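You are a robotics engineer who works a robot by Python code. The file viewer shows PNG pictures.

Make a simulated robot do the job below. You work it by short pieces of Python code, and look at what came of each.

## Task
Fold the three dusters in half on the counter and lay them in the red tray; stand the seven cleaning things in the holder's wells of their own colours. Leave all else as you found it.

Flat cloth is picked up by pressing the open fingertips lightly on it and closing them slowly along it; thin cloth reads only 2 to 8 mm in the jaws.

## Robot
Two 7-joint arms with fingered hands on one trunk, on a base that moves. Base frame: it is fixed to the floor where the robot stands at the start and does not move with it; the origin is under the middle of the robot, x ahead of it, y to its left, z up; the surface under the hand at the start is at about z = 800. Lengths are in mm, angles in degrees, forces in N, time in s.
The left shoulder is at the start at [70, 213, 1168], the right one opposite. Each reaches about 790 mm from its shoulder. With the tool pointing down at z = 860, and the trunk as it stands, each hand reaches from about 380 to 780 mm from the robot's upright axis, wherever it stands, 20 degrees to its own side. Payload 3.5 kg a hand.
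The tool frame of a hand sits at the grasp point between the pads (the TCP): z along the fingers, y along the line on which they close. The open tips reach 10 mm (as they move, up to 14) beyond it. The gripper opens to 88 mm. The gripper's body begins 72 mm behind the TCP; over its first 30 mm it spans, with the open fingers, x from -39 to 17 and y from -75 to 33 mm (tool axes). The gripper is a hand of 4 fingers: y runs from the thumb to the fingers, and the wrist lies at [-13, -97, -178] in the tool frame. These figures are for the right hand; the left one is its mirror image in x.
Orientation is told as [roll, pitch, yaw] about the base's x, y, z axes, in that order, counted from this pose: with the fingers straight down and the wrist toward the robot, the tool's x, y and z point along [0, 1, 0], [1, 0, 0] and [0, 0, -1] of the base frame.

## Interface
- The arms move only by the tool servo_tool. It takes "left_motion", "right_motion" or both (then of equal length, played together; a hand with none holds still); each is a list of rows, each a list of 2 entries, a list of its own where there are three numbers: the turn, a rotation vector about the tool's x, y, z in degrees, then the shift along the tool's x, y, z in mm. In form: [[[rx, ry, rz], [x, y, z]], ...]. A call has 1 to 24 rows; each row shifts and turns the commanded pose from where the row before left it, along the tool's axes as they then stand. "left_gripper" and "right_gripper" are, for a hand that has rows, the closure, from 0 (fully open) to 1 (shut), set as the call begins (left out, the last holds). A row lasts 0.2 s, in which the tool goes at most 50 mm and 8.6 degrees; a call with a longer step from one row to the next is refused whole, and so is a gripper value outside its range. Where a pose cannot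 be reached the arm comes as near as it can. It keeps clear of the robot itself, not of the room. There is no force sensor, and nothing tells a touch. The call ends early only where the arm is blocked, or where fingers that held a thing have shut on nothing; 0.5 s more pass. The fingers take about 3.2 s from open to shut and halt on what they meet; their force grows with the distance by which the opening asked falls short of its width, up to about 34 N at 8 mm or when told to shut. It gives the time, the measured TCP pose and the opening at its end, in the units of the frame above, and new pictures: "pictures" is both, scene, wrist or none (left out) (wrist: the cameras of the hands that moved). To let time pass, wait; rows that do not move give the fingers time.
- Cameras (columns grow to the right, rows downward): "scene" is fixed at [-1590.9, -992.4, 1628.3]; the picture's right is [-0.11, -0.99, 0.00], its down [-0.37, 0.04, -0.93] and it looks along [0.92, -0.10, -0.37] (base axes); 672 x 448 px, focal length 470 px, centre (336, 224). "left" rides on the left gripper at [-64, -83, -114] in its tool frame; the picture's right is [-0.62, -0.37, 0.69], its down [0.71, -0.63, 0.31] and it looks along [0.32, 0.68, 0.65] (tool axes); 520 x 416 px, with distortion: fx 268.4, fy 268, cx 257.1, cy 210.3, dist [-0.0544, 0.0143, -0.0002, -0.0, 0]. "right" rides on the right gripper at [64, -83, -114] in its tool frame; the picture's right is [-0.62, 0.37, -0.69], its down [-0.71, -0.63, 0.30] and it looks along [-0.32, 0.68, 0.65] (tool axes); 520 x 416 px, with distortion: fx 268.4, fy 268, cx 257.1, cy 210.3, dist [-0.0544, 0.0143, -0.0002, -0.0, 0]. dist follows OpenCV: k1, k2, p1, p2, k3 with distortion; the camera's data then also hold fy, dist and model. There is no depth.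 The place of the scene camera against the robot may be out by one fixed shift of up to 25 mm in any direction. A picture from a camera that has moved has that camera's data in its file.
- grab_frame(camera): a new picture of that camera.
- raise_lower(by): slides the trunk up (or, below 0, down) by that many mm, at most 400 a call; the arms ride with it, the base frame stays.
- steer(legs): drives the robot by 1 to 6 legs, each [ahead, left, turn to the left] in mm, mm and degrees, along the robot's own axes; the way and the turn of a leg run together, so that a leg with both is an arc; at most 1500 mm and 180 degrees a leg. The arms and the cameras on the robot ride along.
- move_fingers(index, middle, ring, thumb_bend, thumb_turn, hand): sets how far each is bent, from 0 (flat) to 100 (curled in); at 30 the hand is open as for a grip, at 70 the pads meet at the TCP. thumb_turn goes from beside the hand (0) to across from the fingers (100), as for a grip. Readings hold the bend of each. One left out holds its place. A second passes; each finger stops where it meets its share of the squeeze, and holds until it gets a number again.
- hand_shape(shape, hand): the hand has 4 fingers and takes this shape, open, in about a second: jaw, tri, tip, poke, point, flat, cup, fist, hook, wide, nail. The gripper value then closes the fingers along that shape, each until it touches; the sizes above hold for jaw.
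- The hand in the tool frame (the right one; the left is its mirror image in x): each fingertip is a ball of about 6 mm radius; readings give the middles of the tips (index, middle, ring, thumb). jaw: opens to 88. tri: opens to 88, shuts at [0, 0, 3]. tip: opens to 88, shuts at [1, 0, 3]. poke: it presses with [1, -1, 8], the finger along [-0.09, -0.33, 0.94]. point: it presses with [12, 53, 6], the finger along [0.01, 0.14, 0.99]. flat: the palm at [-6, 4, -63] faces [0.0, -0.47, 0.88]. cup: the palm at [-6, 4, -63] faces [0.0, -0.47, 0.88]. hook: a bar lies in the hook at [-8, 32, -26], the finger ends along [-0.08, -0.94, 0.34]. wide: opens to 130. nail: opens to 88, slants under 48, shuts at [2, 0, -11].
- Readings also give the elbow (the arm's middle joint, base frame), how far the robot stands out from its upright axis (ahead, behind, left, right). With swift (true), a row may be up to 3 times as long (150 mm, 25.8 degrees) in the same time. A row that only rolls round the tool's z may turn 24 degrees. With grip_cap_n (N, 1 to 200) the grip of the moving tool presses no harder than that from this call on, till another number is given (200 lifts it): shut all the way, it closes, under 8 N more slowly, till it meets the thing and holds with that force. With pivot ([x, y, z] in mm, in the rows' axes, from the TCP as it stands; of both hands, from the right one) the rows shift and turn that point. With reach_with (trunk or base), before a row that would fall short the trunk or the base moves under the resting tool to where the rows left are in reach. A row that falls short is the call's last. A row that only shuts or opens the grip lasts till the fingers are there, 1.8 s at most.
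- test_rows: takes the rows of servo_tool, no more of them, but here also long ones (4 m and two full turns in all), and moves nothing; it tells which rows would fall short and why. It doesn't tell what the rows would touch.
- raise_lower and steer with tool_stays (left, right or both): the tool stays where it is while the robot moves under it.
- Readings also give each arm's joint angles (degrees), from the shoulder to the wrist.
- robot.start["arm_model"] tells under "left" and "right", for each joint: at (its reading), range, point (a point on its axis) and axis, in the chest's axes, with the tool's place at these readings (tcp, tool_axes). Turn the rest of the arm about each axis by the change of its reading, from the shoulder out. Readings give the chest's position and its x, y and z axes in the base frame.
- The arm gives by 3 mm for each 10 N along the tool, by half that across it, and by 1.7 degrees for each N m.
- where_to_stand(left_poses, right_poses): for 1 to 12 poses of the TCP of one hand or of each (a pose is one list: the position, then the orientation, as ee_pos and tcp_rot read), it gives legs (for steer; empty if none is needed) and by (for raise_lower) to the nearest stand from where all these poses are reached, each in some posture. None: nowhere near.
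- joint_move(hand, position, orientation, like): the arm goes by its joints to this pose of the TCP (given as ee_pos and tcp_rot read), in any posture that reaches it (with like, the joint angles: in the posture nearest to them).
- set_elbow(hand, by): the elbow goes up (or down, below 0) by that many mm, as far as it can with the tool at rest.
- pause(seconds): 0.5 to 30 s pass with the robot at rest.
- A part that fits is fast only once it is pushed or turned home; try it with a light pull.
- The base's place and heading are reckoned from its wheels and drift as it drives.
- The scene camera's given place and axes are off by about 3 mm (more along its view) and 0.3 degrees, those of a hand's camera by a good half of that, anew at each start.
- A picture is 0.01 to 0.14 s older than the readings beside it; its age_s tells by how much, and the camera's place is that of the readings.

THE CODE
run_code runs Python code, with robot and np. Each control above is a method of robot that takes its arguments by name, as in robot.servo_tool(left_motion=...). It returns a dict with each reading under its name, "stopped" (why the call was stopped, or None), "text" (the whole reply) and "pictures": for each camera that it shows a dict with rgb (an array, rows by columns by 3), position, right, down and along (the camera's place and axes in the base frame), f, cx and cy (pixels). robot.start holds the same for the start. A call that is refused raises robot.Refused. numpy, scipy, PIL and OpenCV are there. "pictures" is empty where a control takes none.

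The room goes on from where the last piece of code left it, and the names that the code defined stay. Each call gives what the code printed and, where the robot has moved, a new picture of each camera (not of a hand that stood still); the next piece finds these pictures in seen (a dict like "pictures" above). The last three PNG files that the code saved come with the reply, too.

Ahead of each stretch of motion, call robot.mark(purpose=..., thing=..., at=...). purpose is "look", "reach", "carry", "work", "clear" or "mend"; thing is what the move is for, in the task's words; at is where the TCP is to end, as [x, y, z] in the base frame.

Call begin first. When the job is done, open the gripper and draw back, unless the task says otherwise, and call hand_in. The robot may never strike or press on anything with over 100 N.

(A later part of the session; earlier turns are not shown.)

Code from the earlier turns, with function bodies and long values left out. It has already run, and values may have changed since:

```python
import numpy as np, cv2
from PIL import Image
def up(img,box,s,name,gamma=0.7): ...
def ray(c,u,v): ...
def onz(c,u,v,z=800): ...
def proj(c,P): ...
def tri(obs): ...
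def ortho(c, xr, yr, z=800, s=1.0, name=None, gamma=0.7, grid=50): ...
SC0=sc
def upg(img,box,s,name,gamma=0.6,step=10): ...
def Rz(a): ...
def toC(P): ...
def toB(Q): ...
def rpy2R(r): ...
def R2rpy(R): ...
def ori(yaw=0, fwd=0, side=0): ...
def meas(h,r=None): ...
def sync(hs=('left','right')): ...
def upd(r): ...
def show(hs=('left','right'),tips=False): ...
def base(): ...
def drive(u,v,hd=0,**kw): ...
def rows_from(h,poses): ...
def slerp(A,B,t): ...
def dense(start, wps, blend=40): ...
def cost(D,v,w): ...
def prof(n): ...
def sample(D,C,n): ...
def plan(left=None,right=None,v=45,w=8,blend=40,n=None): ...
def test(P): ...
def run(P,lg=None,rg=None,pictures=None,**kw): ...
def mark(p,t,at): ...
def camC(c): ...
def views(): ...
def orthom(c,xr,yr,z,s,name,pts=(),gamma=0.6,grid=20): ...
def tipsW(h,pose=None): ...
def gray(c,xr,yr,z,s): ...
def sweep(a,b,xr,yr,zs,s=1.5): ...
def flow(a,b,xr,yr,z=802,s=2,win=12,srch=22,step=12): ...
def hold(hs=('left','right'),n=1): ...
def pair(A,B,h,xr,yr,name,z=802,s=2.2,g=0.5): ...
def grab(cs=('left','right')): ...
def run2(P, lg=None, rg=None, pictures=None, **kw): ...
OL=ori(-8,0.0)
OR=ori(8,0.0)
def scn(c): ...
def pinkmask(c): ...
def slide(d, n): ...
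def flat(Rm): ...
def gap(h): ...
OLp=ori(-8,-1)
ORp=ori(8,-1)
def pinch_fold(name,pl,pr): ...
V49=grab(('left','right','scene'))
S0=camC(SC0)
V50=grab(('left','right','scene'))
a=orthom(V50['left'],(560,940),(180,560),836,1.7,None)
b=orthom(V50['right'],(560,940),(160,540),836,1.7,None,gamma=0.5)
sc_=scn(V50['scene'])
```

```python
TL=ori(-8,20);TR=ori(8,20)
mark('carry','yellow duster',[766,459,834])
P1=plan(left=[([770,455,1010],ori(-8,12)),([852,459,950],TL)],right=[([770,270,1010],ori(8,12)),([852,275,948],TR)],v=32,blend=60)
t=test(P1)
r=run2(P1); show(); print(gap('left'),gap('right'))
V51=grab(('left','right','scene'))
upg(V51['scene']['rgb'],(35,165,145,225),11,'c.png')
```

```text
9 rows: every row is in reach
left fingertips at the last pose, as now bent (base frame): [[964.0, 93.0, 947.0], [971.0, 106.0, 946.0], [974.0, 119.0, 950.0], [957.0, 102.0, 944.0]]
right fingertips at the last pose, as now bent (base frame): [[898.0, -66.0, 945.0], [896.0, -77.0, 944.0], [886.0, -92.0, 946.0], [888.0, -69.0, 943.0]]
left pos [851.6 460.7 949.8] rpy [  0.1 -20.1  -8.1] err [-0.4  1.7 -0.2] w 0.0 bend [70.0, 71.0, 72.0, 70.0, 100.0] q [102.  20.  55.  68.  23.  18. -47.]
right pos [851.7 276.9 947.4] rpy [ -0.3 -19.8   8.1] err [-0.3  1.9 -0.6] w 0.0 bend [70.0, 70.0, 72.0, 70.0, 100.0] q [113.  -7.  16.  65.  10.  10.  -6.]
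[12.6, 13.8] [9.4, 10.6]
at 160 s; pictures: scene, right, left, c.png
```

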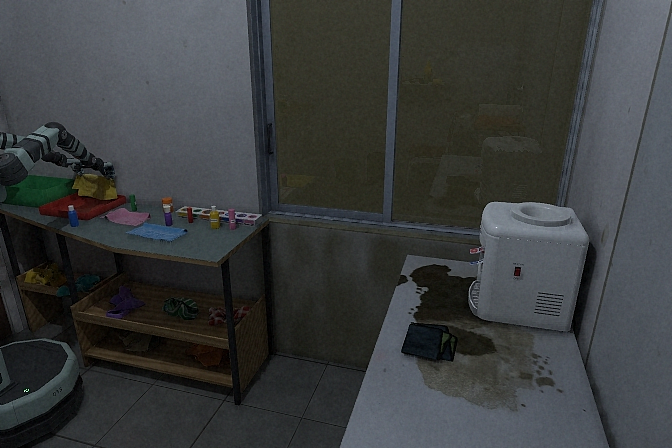

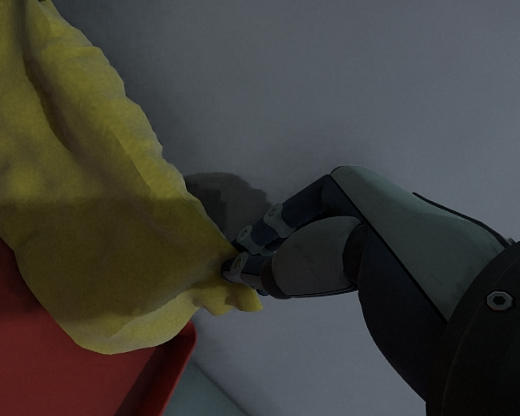

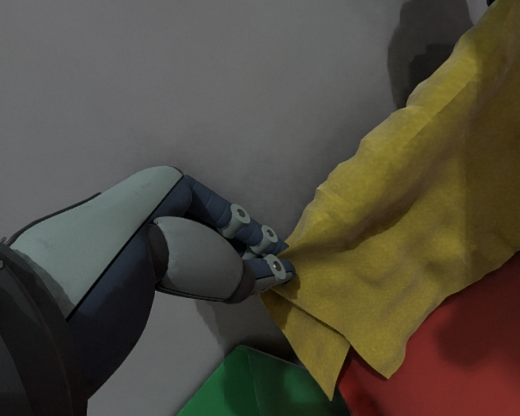

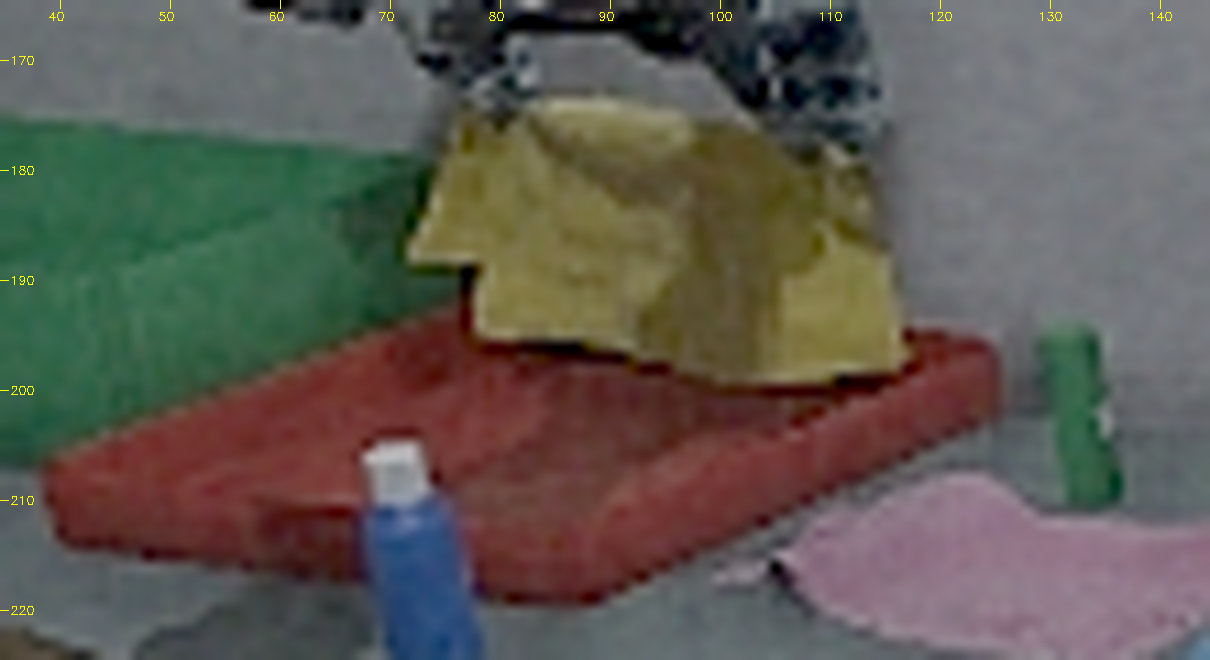

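```python
P=plan(left=[([846,456,917],TL),([806,456,905],TL),([822,456,878],TL),([792,456,858],TL),([762,456,834],TL)],
       right=[([846,272,913],TR),([808,272,902],TR),([810,272,884],TR),([778,272,860],TR),([746,272,834],TR)],v=13,blend=12)
r=run2(P); show(); print(gap('left'),gap('right'))
V52=grab(('left','right','scene'))
upg(V52['scene']['rgb'],(35,165,145,225),11,'c.png')
```

```text
left pos [761.9 457.7 833.7] rpy [  0.  -20.1  -7.9] err [-0.1  1.7 -0.3] w 0.0 bend [70.0, 71.0, 72.0, 70.0, 100.0] q [ 94.  25.  47.  87.  10.  39. -48.]
right pos [745.6 273.4 833.3] rpy [ -0.2 -19.8   8. ] err [-0.4  1.4 -0.7] w 0.0 bend [70.0, 70.0, 72.0, 70.0, 100.0] q [108.  -8.  16.  88.  13.  38.  -1.]
[12.6, 13.8] [9.4, 10.6]
at 164 s; pictures: scene, right, left, c.png
```

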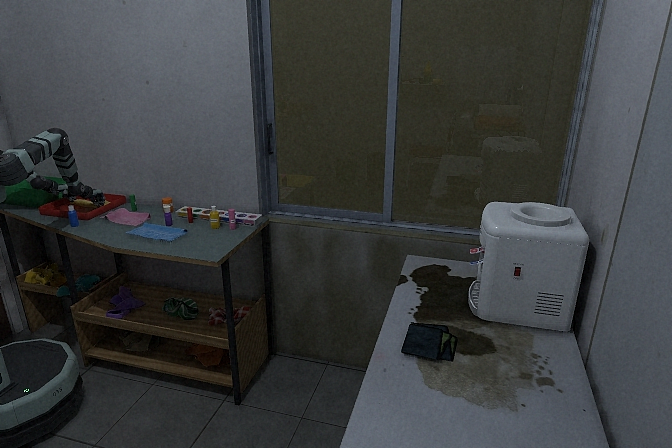

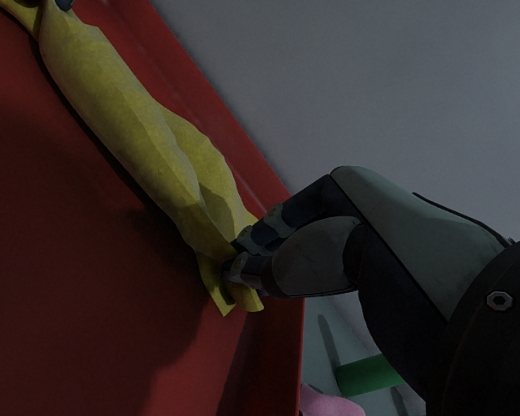

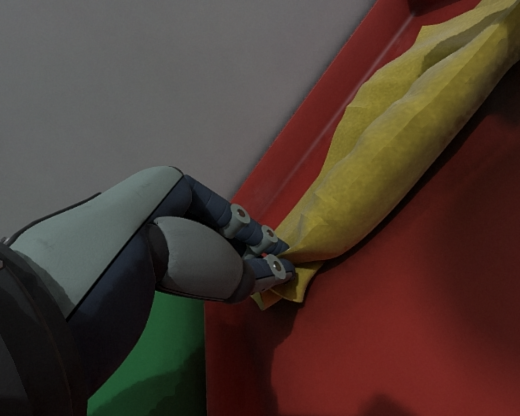

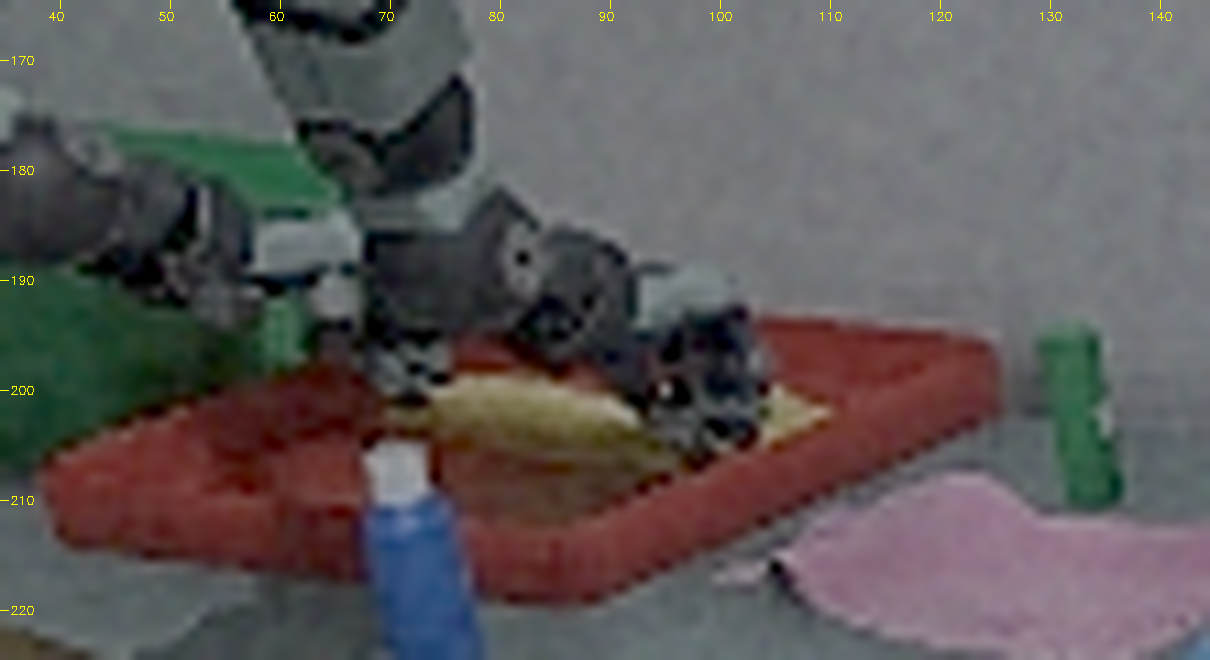

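```python
mark('clear','yellow duster',[700,452,930])
r=run2(slide({'left':[-16,0,3],'right':[-12,0,3]},5),lg=0.55,rg=0.55)
r=run2(plan(left=[([730,456,865],TL),([700,450,935],OL)],right=[([720,272,865],TR),([700,268,935],OR)],v=24,w=6,blend=25)); show()
V53=grab(('left','right','scene'))
upg(V53['scene']['rgb'],(35,175,135,225),12,'c.png')
a=orthom(V53['left'],(640,900),(220,530),810,2.1,None);b=orthom(V53['right'],(640,900),(210,520),810,2.1,None,gamma=0.45)
Image.fromarray(np.hstack([a,b])).save('a.png')
```

```text
left pos [700.6 451.1 933.7] rpy [ 0.  -0.1 -8. ] err [ 0.6  1.1 -1.3] w 40.4 bend [52.0, 52.0, 52.0, 52.0, 100.0] q [110.  27.  61.  97.  50.  17. -31.]
right pos [699.8 268.8 934.1] rpy [-0.1  0.   8.1] err [-0.2  0.8 -0.9] w 39.4 bend [52.0, 52.0, 52.0, 52.0, 100.0] q [130.  -3.  22.  98.  17.   5.  -1.]
at 168 s; pictures: scene, right, left, c.png, a.png
```

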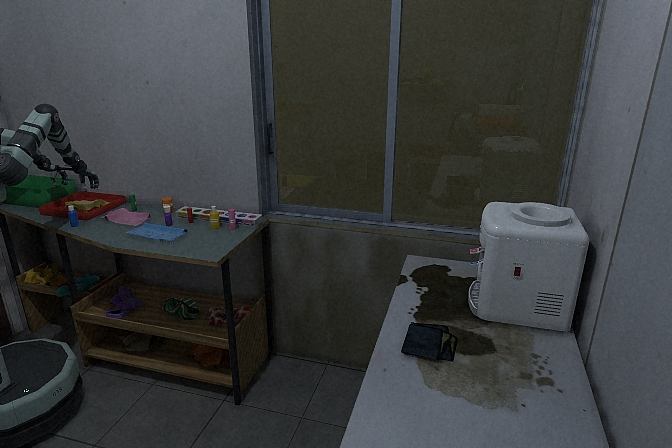

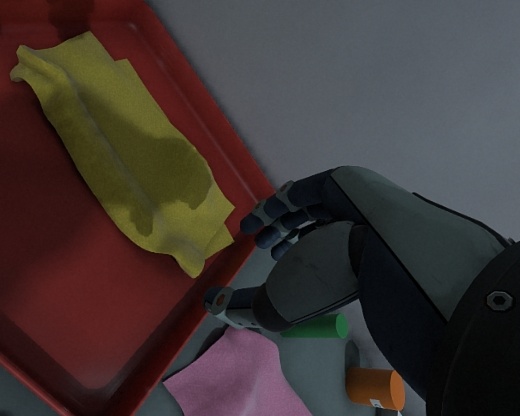

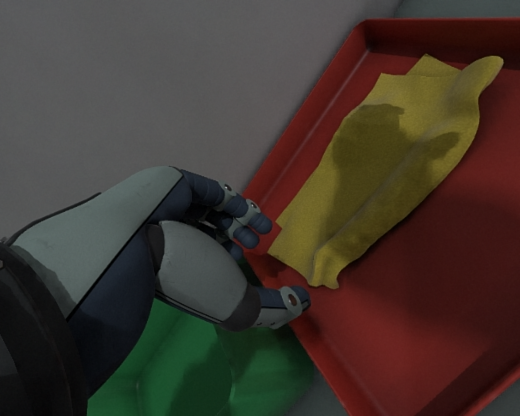

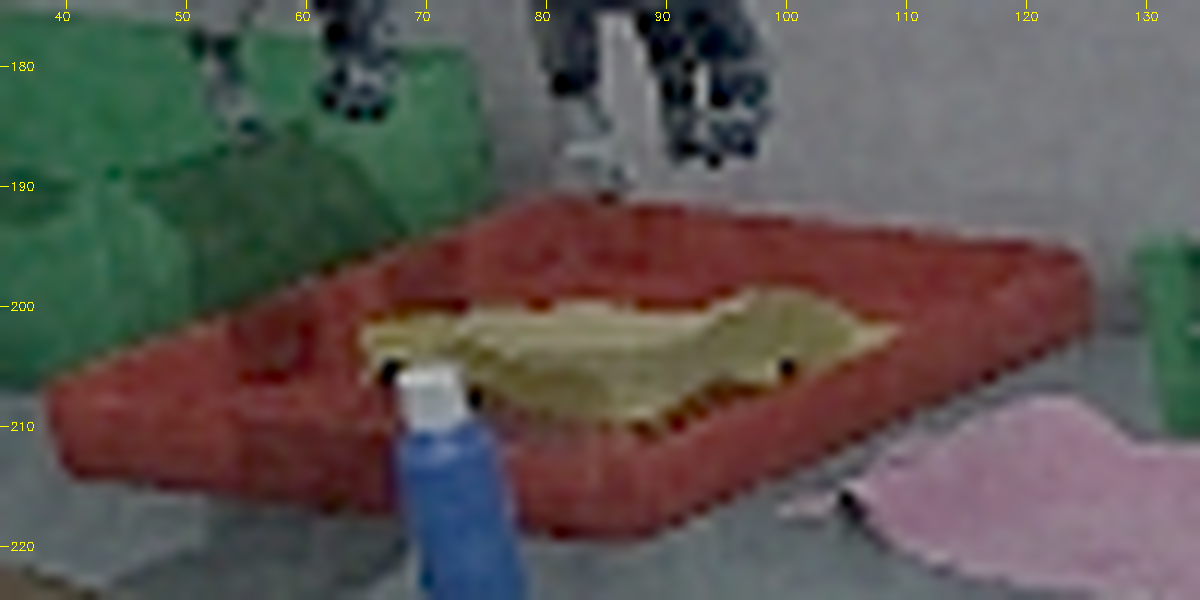

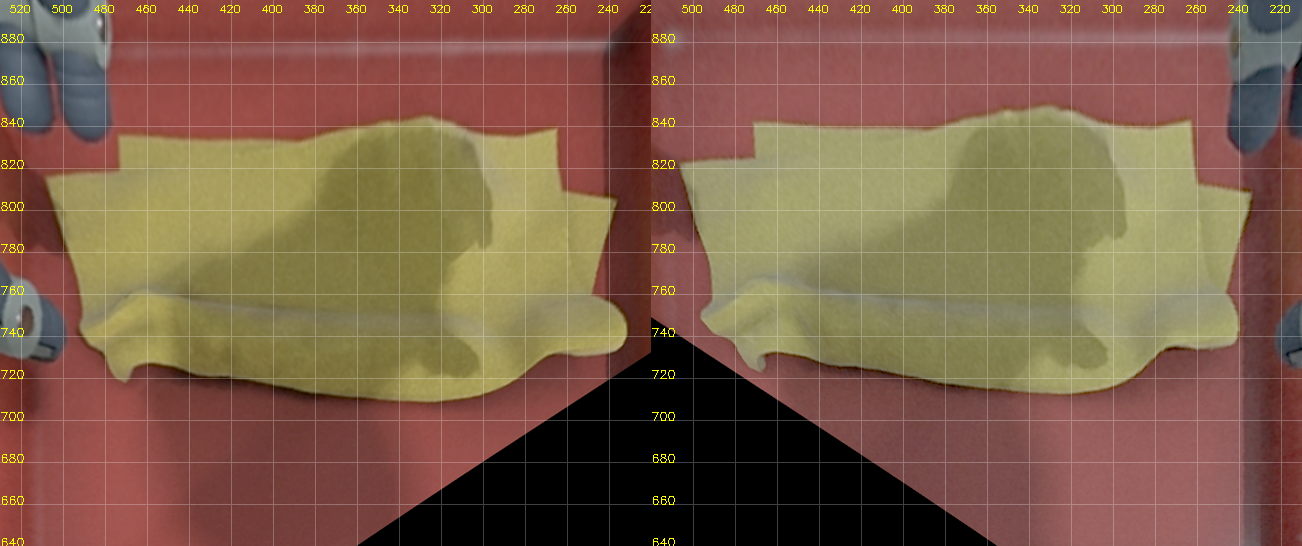

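```python
def shifted(c,d):
    e=dict(c); e['position']=c['position']+np.array(d,float); return e
# right-hand frame against left-hand frame, from the flat corners
Lc=V53['left'];Rc=shifted(V53['right'],[-5,2.5,-1.5])
def hmap(A,B,xr,yr,zs,s=1.5,win=7):
    sc=[]
    for z in zs:
        a=gray(A,xr,yr,z,s);b=gray(B,xr,yr,z,s);k=win*s
        f=lambda x:cv2.GaussianBlur(x,(0,0),k*0.6)
        sc.append(f(a*b)/np.sqrt(f(a*a)*f(b*b)+1e-12))
    sc=np.array(sc); return np.array(zs)[sc.argmax(0)],sc.max(0)
H,Q=hmap(Lc,Rc,(690,860),(230,510),np.arange(800,850,1.))
print('     ',' '.join('%4d'%v for v in range(490,235,-15)))
for u in range(850,695,-8):
    print(u,' ',' '.join(('%4d'%H[int((860-u)*1.5),int((510-v)*1.5)] if Q[int((860-u)*1.5),int((510-v)*1.5)]>0.35 else '   .') for v in range(490,235,-15)))
upg(V53['left']['rgb'],(250,30,520,310),4,'a.png',0.5,20);upg(V53['right']['rgb'],(0,20,270,300),4,'b.png',0.42,20)
```

```text
490  475  460  445  430  415  400  385  370  355  340  325  310  295  280  265  250
850    820  800  800  800  800  834  800  803  804  808  800  824  845    .    .  824    .
842      .  806  805  800  800  800  807  806  807  812  804    .    .    .  824    .  820
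834    800  807  809  806  802  802  802  807  810  813  812    .    .    .    .  811  822
826    802  807  809  817  808  808  808  810  815  818  819    .  833    .    .  811  825
818    808  807  810  830  818  809  814  815  820  822  824  845  839  814    .  812  827
810    810  810  811  832  827  808  827  810  815  828    .  849  819  817    .  813  828
802    810  819  811  838  835  808  809  812  818    .    .  847  820  816    .    .    .
794    810  811  810  848  845  807  807  811  811    .    .  849  815  813    .    .  808
786    810  812  810  809  849  803  808  813    .    .    .    .  806  812    .  815  808
778    810  810  808  809    .    .    .    .    .    .    .  802  807  810    .  815  809
770    810  811  810  800    .    .    .    .    .    .    .  808  810    .    .  817  809
762    812    .  810  814  811  810  807    .    .    .    .  809  813    .    .    .  809
754    814    .  829  821  823  816  814    .    .  803    .  810  818    .    .    .  844
746    817    .  830  828  827  824  834  825    .  814    .  813    .    .    .    .  845
738    825  823  829  843  828  845  840  830  805    .    .  821  824    .  819    .    .
730    826  827  817  821  821  849  849  841  806    .  810  826  827  823  820  844  844
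722      .  813  816  826  826  825  824  821  812  816  811  821  825  819  822  845  840
714      .    .  817  823  828  828  834  829  830    .  824  828  800  807  823    .    .
706      .    .    .  836  828  828  838  838  844  841    .  847  800  805    .    .    .
698      .    .    .    .  835  834  839  839  847  849  849  849  804  814    .    .    .
at 168 s; pictures: a.png, b.png
```

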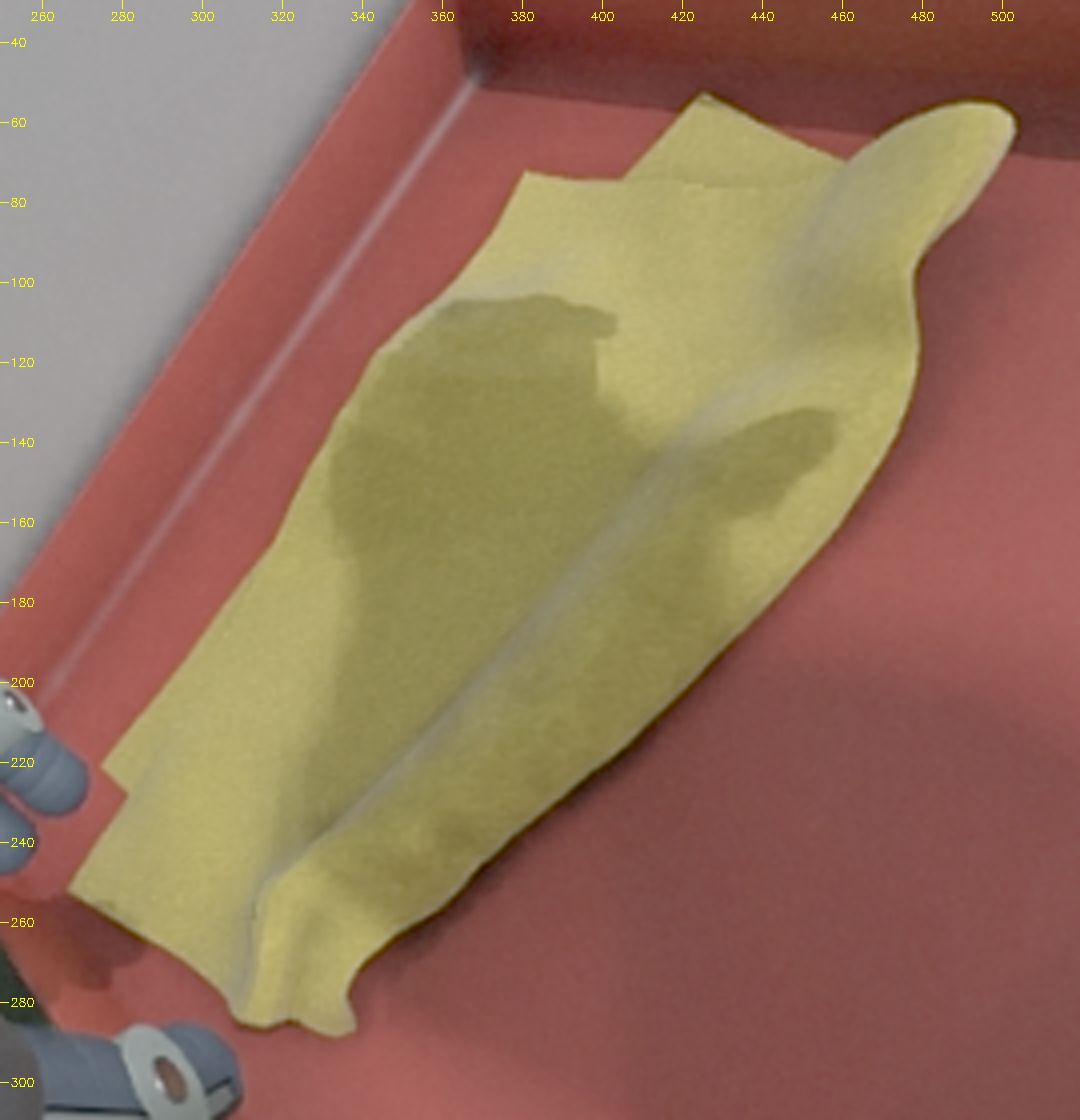

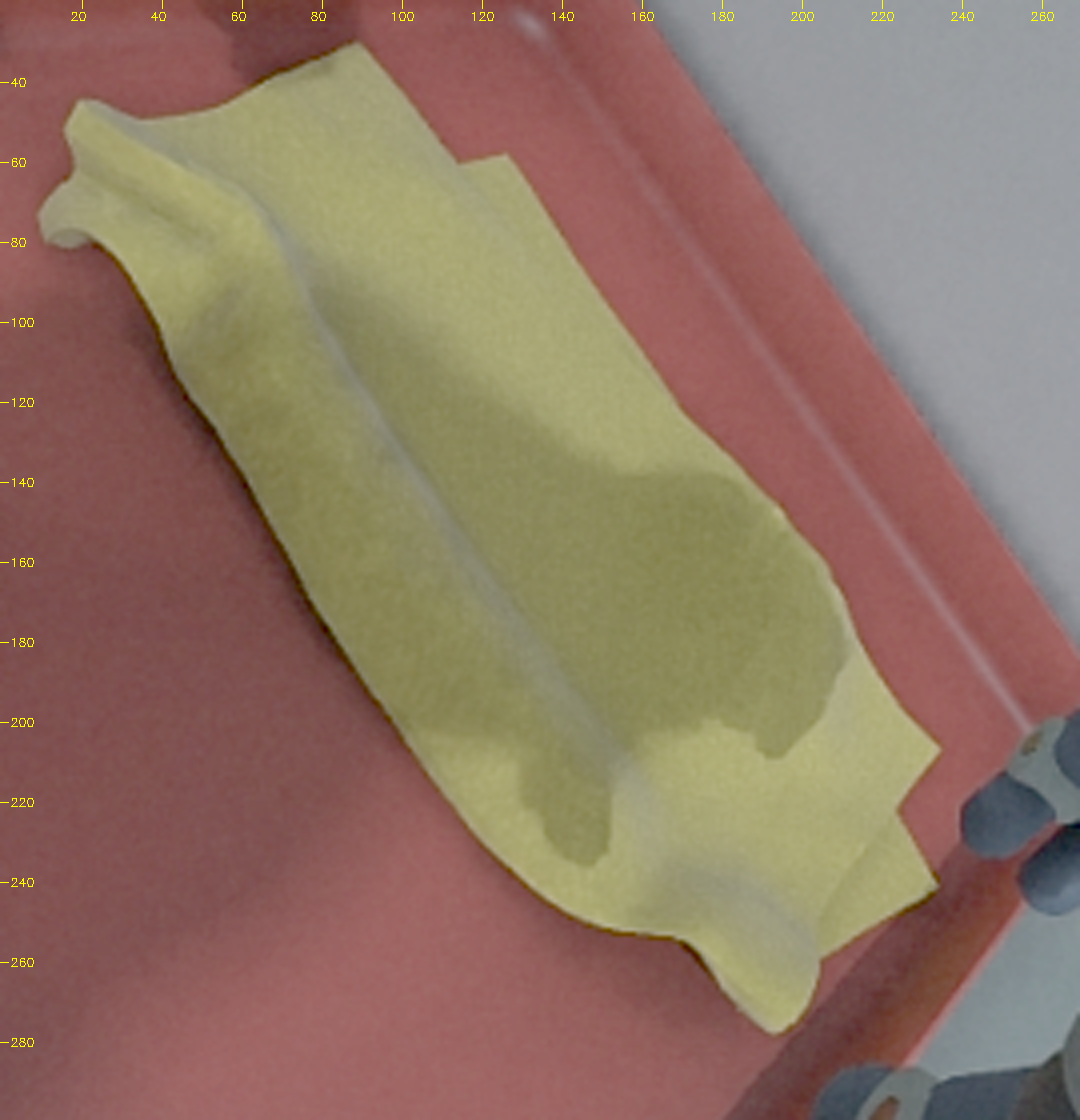

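```python
L30=ori(-5,30);R12=ori(5,10)
mark('mend','yellow duster',[730,454,826])
r=run2(plan(left=[([728,454,865],L30),([730,454,826],L30)],right=[([741,272,868],R12),([742,272,824],R12)],v=18,w=6,blend=15),pictures='wrist'); show()
V54={k:camC(v) for k,v in r['pictures'].items()}
Image.fromarray(np.hstack([upg(V54['left']['rgb'],(180,130,420,370),3,None,0.45,20),upg(V54['right']['rgb'],(110,130,350,370),3,None,0.4,20)])).save('c.png')
```

```text
left pos [730.  455.  825.4] rpy [ -0.2 -30.2  -4.9] err [ 0.   1.  -0.6] w 40.2 bend [52.0, 52.0, 52.0, 52.0, 100.0] q [ 94.  22.  35.  95.  -9.  58. -51.]
right pos [741.2 273.2 823.1] rpy [  0.1 -10.    5. ] err [-0.8  1.2 -0.9] w 39.4 bend [52.0, 52.0, 52.0, 52.0, 100.0] q [108.  -8.  18.  84.  17.  23.   2.]
at 170 s; pictures: scene, right, left, c.png
```

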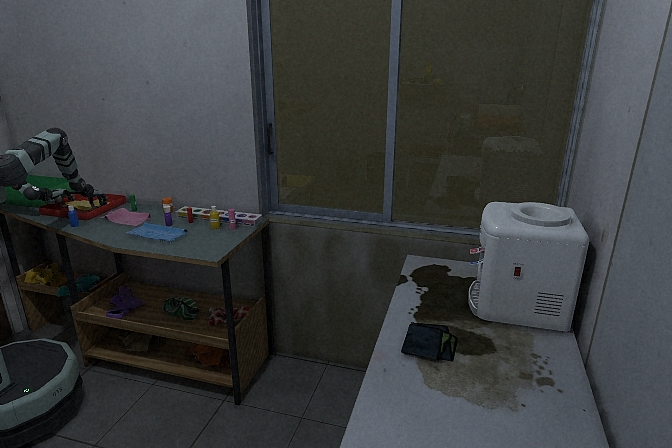

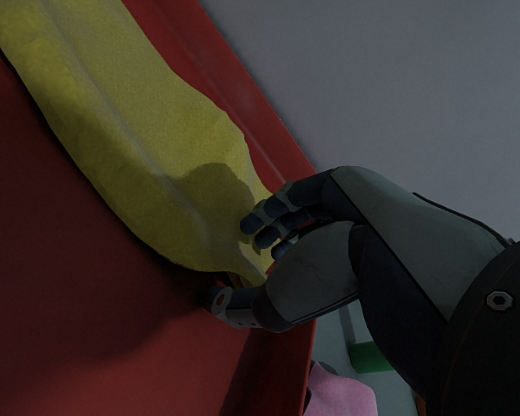

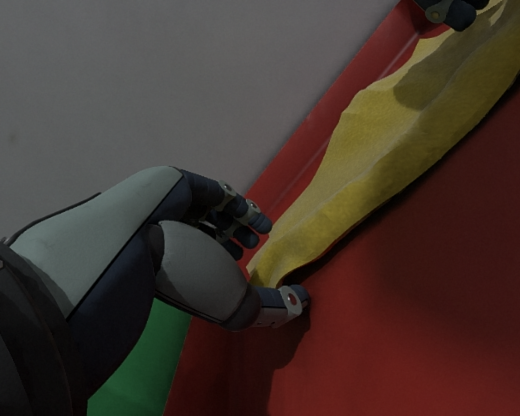

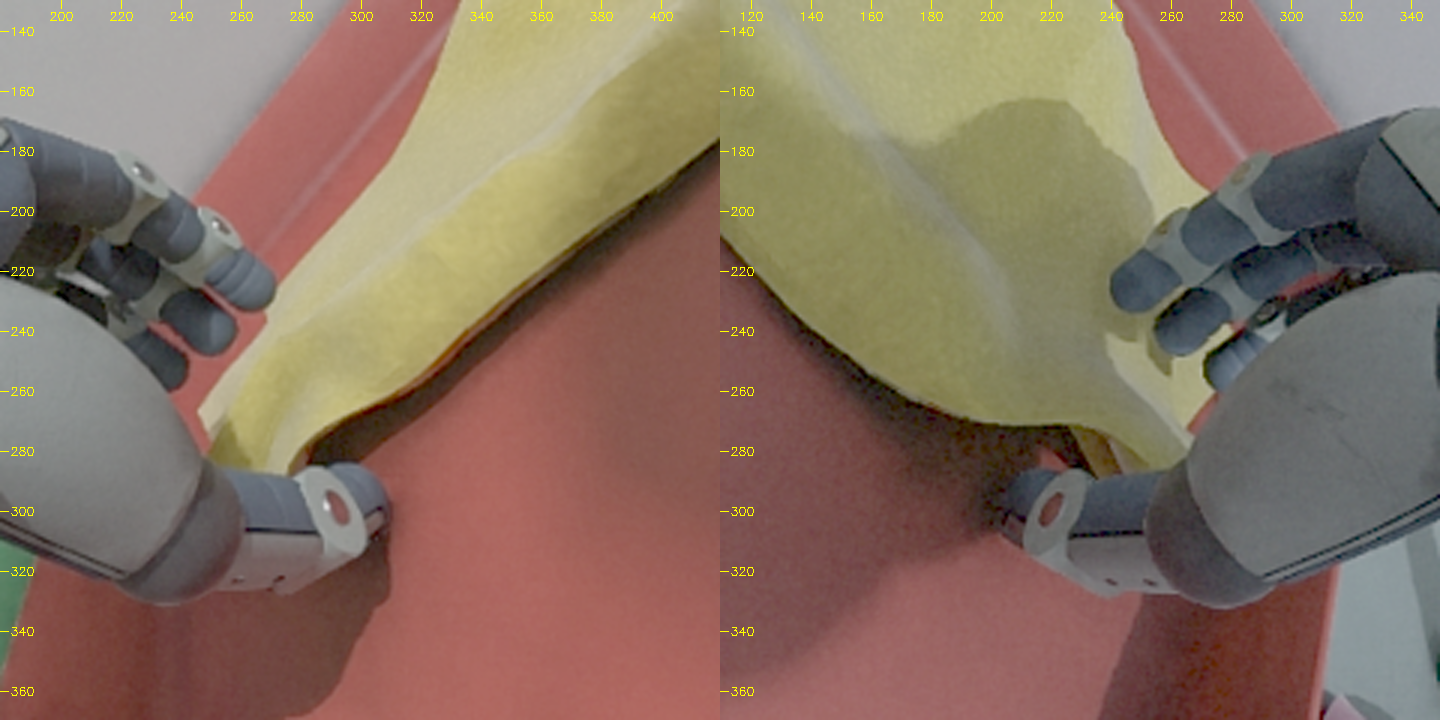

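```python
r=run2(slide({'left':[4,0,-9.5],'right':[0,0,-3]},7),lg=1,rg=1,grip_cap_n=15); show(tips=True); print(gap('left'),gap('right'))
mark('mend','yellow duster',[790,456,950])
L10=ori(-6,12);R10=ori(6,12)
r=run2(plan(left=[([742,454,865],ori(-5,24)),([790,456,950],L10)],right=[([748,272,868],R12),([790,274,952],R10)],v=18,w=5,blend=25)); show(); print(gap('left'),gap('right'))
V55=grab(('left','right','scene'))
upg(V55['scene']['rgb'],(35,165,145,225),11,'c.png')
```

```text
left pos [734.  454.5 816. ] rpy [ -0.2 -30.2  -4.9] err [ 0.   0.5 -0.5] w 1.4 bend [67.0, 70.0, 71.0, 68.0, 100.0] q [ 92.  21.  35.  93. -10.  57. -51.]
   tips [[-5.4, 8.1, 3.4], [9.5, 4.4, 3.4], [22.5, 1.0, 0.8], [-0.6, -6.7, 2.3]]
right pos [742.1 272.8 820.8] rpy [  0.1 -10.    5. ] err [ 0.1  0.8 -0.2] w 0.0 bend [70.0, 69.0, 72.0, 70.0, 100.0] q [108.  -8.  17.  83.  17.  23.   1.]
   tips [[5.2, 3.5, 3.9], [-9.3, 6.6, 4.1], [-23.0, -1.5, 0.3], [-0.2, -9.3, 3.4]]
[15.6, 15.0] [13.9, 18.3]
left pos [790.2 456.8 948.6] rpy [ -0.2 -12.2  -5.7] err [ 0.2  0.8 -1.4] w 0.0 bend [69.0, 70.0, 72.0, 70.0, 100.0] q [106.  24.  60.  82.  38.  22. -40.]
right pos [789.9 275.9 951.1] rpy [ -0.1 -11.7   6.1] err [-0.1  1.9 -0.9] w 0.0 bend [65.0, 70.0, 72.0, 70.0, 100.0] q [122.  -6.  20.  81.  16.   8.  -2.]
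[12.1, 12.9] [12.5, 11.9]
at 175 s; pictures: scene, right, left, c.png
```

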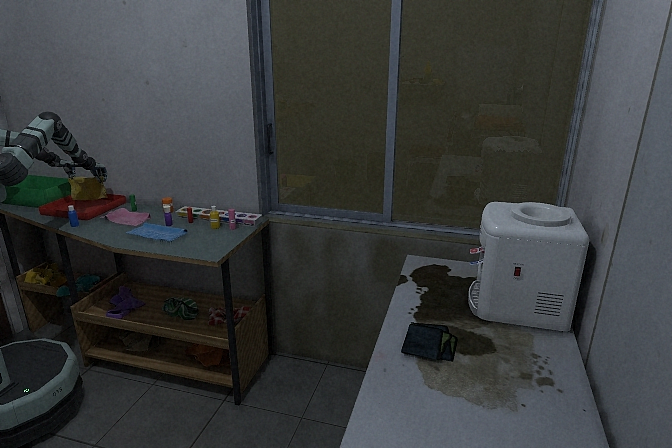

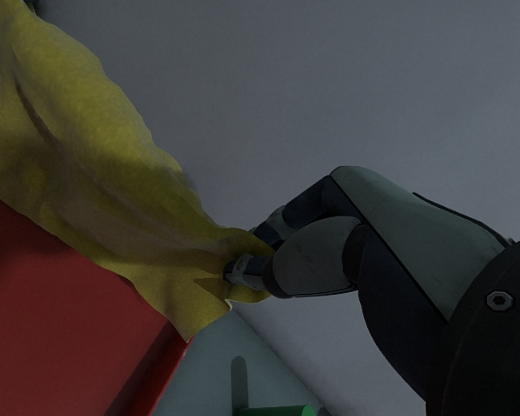

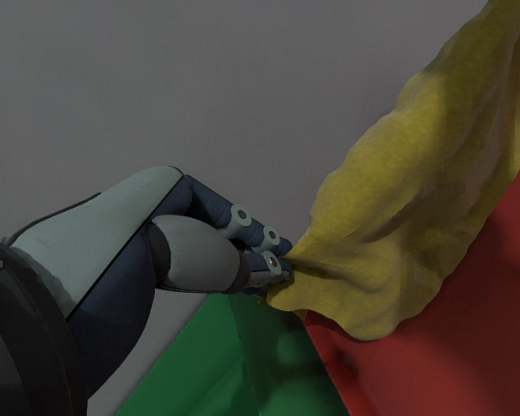

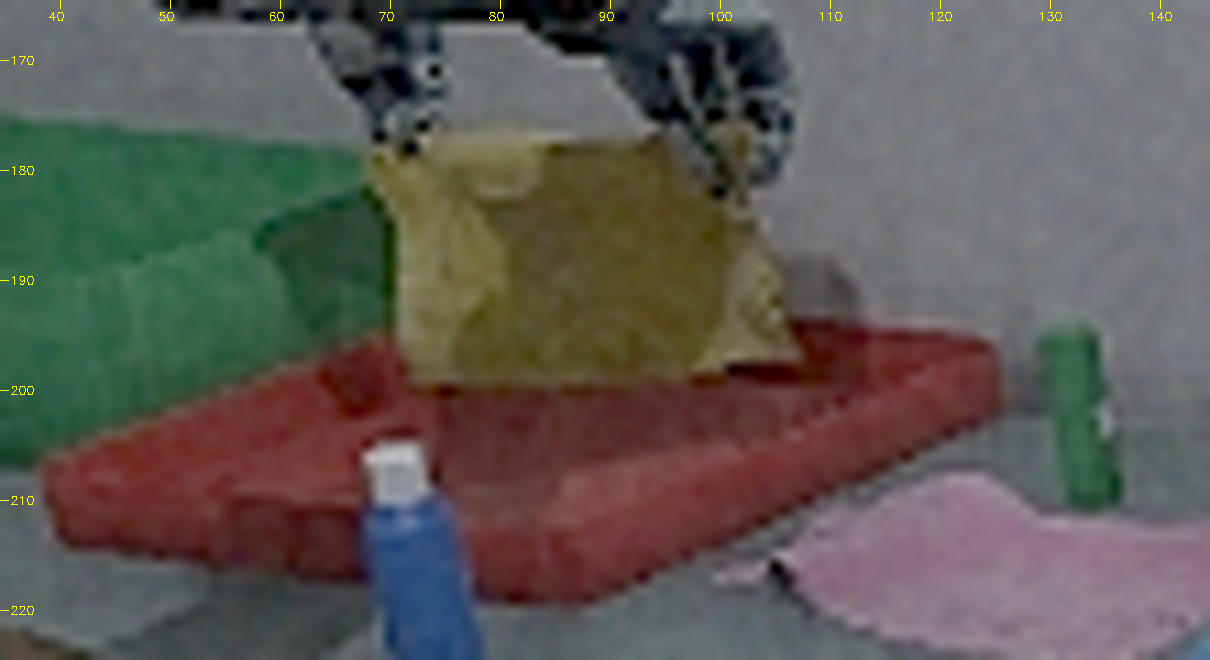

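```python
mark('carry','yellow duster',[735,456,830])
P=plan(left=[([850,457,940],TL),([846,457,916],TL),([803,457,899],TL),([762,457,866],TL),([734,457,830],TL)],
       right=[([850,276,922],TR),([846,276,895],TR),([810,276,881],TR),([778,276,858],TR),([757,276,832],TR)],v=14,blend=14)
r=run2(P); show(); print(gap('left'),gap('right'))
mark('clear','yellow duster',[680,452,935])
r=run2(slide({'left':[-8,0,3],'right':[-16,0,3]},5),lg=0.55,rg=0.55)
r=run2(plan(left=[([712,456,865],TL),([680,450,935],OL)],right=[([718,275,865],TR),([680,268,935],OR)],v=24,w=6,blend=25)); show()
V56=grab(('left','right','scene'))
upg(V56['scene']['rgb'],(35,175,135,225),12,'c.png')
a=orthom(V56['left'],(640,900),(220,530),810,2.1,None);b=orthom(V56['right'],(640,900),(210,520),810,2.1,None,gamma=0.45)
Image.fromarray(np.hstack([a,b])).save('a.png')
```

```text
left pos [734.1 457.9 828.3] rpy [ -0.2 -20.2  -7.8] err [ 0.1  0.9 -1.7] w 0.0 bend [69.0, 70.0, 72.0, 70.0, 100.0] q [ 93.  28.  48.  94.   9.  44. -50.]
right pos [756.5 276.9 832. ] rpy [  0.1 -19.9   7.9] err [-0.5  0.9  0. ] w 0.0 bend [65.0, 70.0, 72.0, 70.0, 100.0] q [106.  -6.  17.  85.  13.  36.  -3.]
[12.1, 12.9] [12.5, 11.9]
left pos [679.6 451.  933.4] rpy [-0.3 -0.1 -7.7] err [-0.4  1.  -1.6] w 38.8 bend [52.0, 52.0, 52.0, 52.0, 100.0] q [109.  29.  64. 102.  53.  20. -28.]
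right pos [679.6 268.6 935. ] rpy [-0.1  0.2  8.1] err [-0.4  0.6  0. ] w 38.8 bend [52.0, 52.0, 52.0, 53.0, 100.0] q [131.  -1.  25. 103.  21.   8.  -1.]
at 183 s; pictures: scene, right, left, c.png, a.png
```

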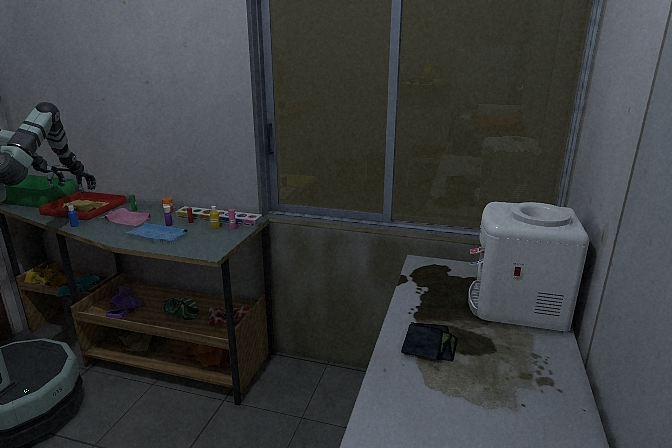

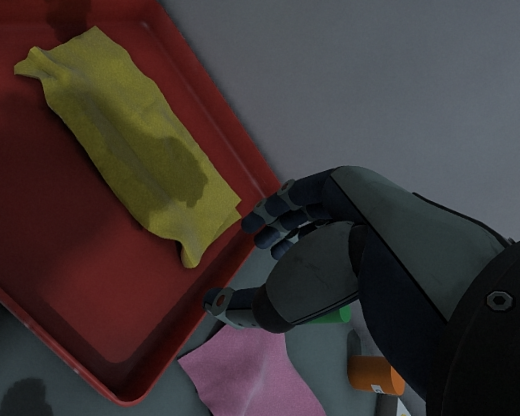

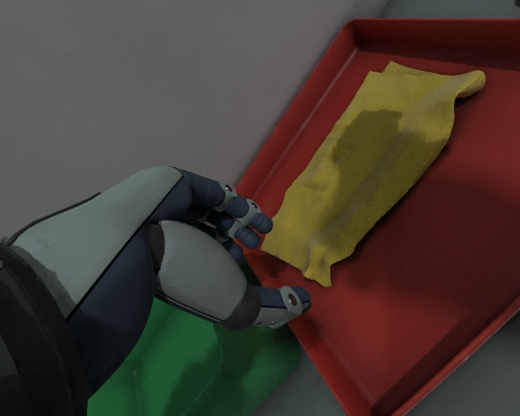

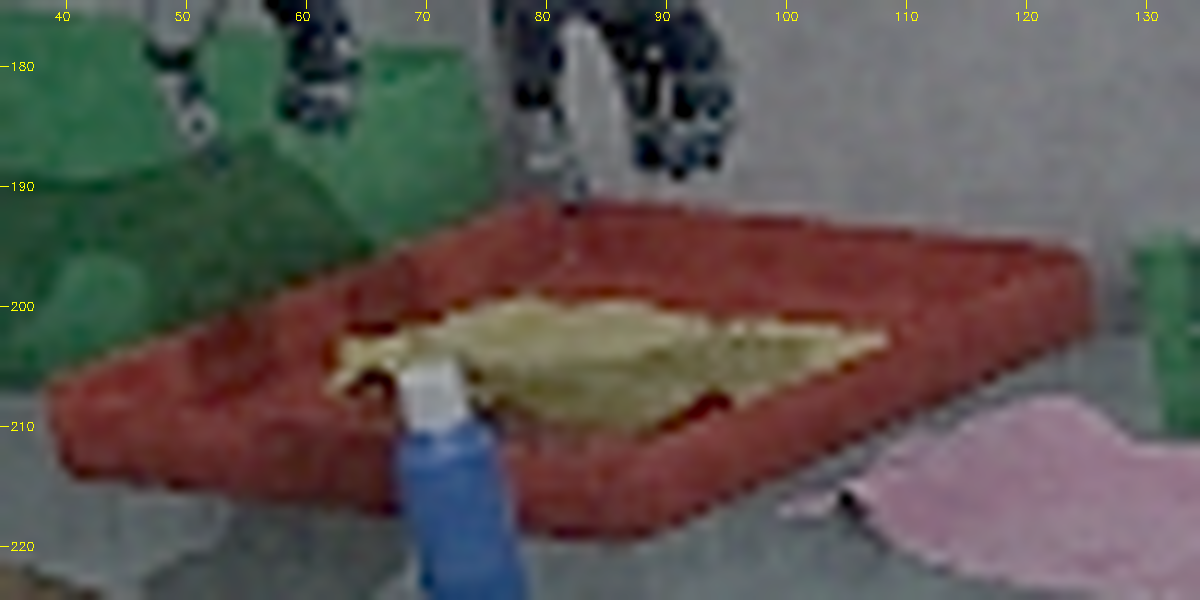

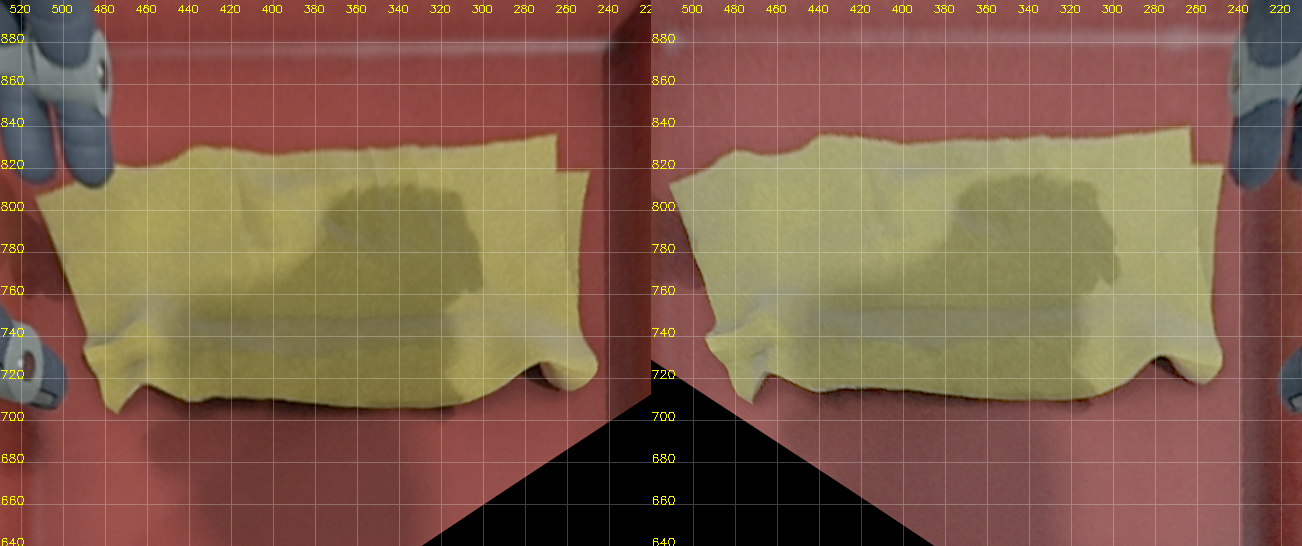

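```python
mark('reach','blue duster',[610,-115,935])
r=drive(52,-212,0); show()
V57=grab(('left','right','scene'))
a=orthom(V57['left'],(490,720),(-350,-50),806,2.2,None,tipsW('left'));b=orthom(V57['right'],(490,720),(-370,-70),806,2.2,None,tipsW('right'),gamma=0.5)
Image.fromarray(np.hstack([a,b])).save('a.png')
```

```text
base [  48.6 -207.9   -0.5]
left pos [ 605.8 -101.5  934.2] rpy [-0.1 -0.1 -8.3] err [0. 0. 0.] w 38.8 bend [52.0, 52.0, 52.0, 52.0, 100.0] q [109.  30.  63. 102.  53.  20. -28.]
right pos [ 603.5 -283.7  934.9] rpy [0.  0.1 7.5] err [0. 0. 0.] w 38.8 bend [52.0, 52.0, 52.0, 53.0, 100.0] q [131.  -1.  25. 103.  21.   8.  -1.]
at 186 s; pictures: scene, right, left, a.png
```

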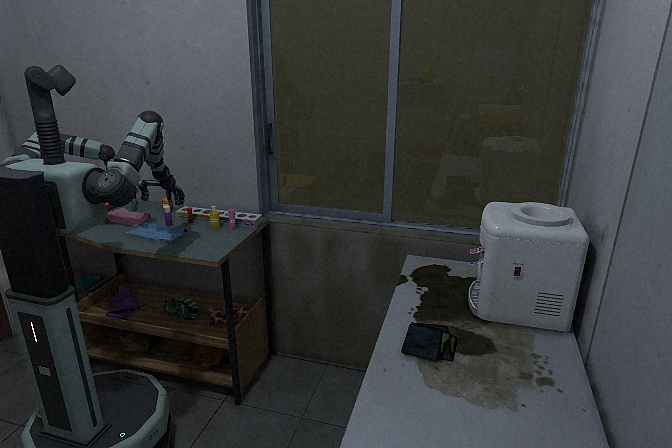

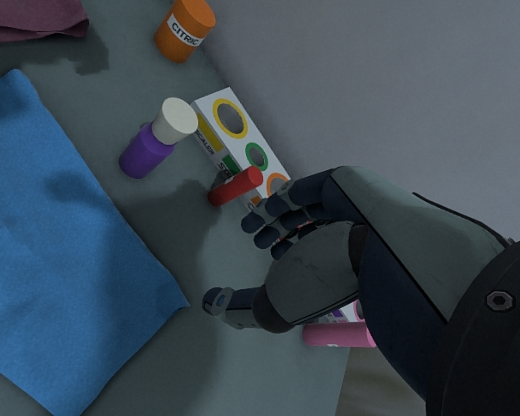

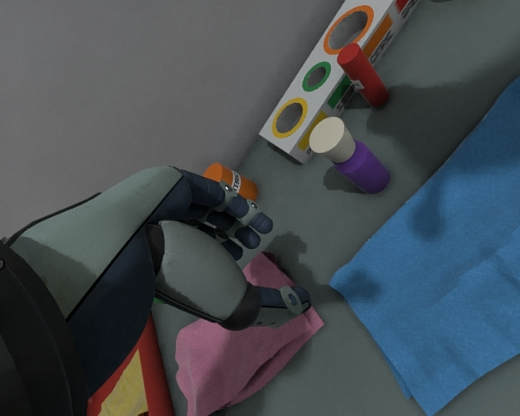

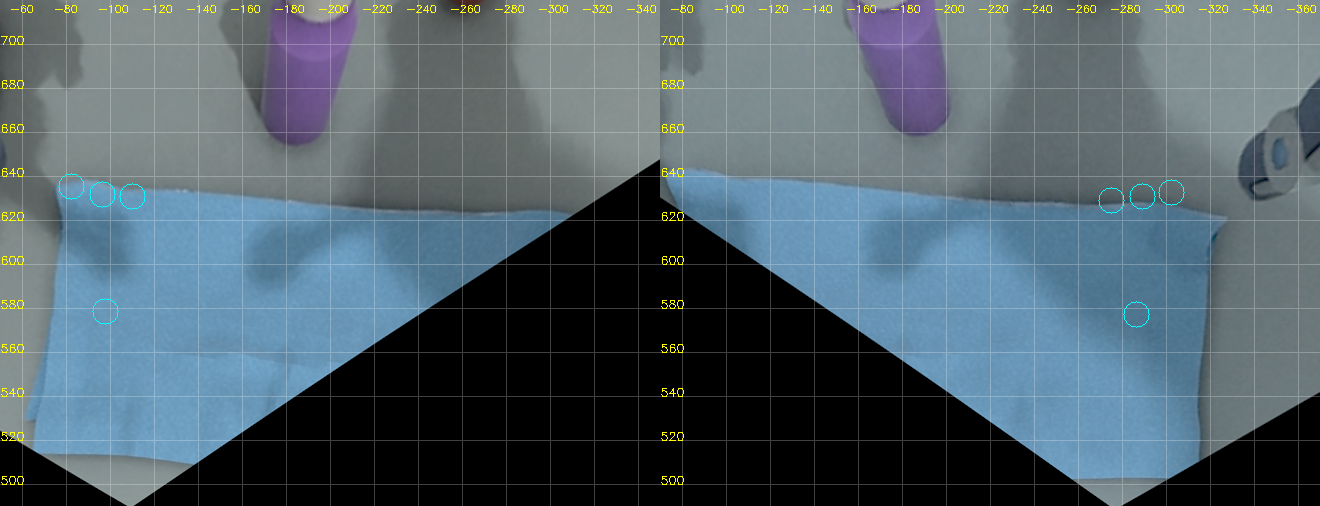

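```python
V58,V59=pinch_fold('blue duster',(633,-108),(626,-291))
if min(gap('left')[0],gap('right')[0])>12.5:
    mark('carry','blue duster',[570,-116,1020])
    r=run2(plan(left=[([608,-106,865],OLp),([570,-110,945],OL),([570,-116,1020],OL)],right=[([601,-293,867],ORp),([570,-297,947],OR),([570,-303,1022],OR)],v=26,blend=30)); show(); print(gap('left'),gap('right'))
    V60=grab(('left','right','scene'))
    upg(V60['scene']['rgb'],(110,165,210,240),10,'a.png')
```

```text
left pos [ 633.9 -107.3  809.4] rpy [-0.1  0.9 -7.8] err [0.9 0.7 0.9] w 39.2 bend [52.0, 52.0, 52.0, 52.0, 100.0] q [ 93.  22.  57.  84.  37.  24. -38.]
right pos [ 626.1 -289.2  810.7] rpy [0.1 1.  8. ] err [0.1 1.8 0.4] w 38.8 bend [52.0, 52.0, 52.0, 54.0, 100.0] q [109.  -4.  19.  87.  15.  14.  -5.]
left pos [ 616.5 -105.6  810.7] rpy [-0.2  0.7 -7.8] err [ 2.4 -0.2  2.2] w 0.0 bend [68.0, 70.0, 70.0, 70.0, 100.0] q [ 94.  24.  57.  90.  38.  27. -36.]
   tips [[-6.4, 3.2, 3.7], [9.0, 2.5, 4.6], [22.0, 5.4, 0.1], [0.4, -10.0, 3.8]]
right pos [ 609.3 -292.2  812.2] rpy [0.2 0.8 7.9] err [2.1 1.5 1.9] w 0.0 bend [66.0, 70.0, 71.0, 70.0, 100.0] q [111.  -3.  20.  92.  15.  18.  -4.]
   tips [[5.0, 4.6, 3.8], [-8.8, 4.1, 4.4], [-22.5, 2.5, 1.3], [0.0, -8.5, 3.2]]
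[14.8, 15.2] [14.0, 15.4]
left pos [ 570.3 -114.6 1019.9] rpy [ 0.1  0.3 -7.9] err [ 0.3  1.4 -0.1] w 0.0 bend [70.0, 71.0, 72.0, 70.0, 100.0] q [121.  29.  70. 110.  65.  12. -17.]
right pos [ 570.5 -301.  1022.1] rpy [0.2 0.  8.2] err [0.5 2.  0.1] w 0.0 bend [67.0, 72.0, 72.0, 70.0, 100.0] q [148.   4.  26. 113.  21.   0.  -1.]
[11.6, 13.5] [12.1, 13.2]
at 196 s; pictures: scene, right, left, c.png, a.png
```

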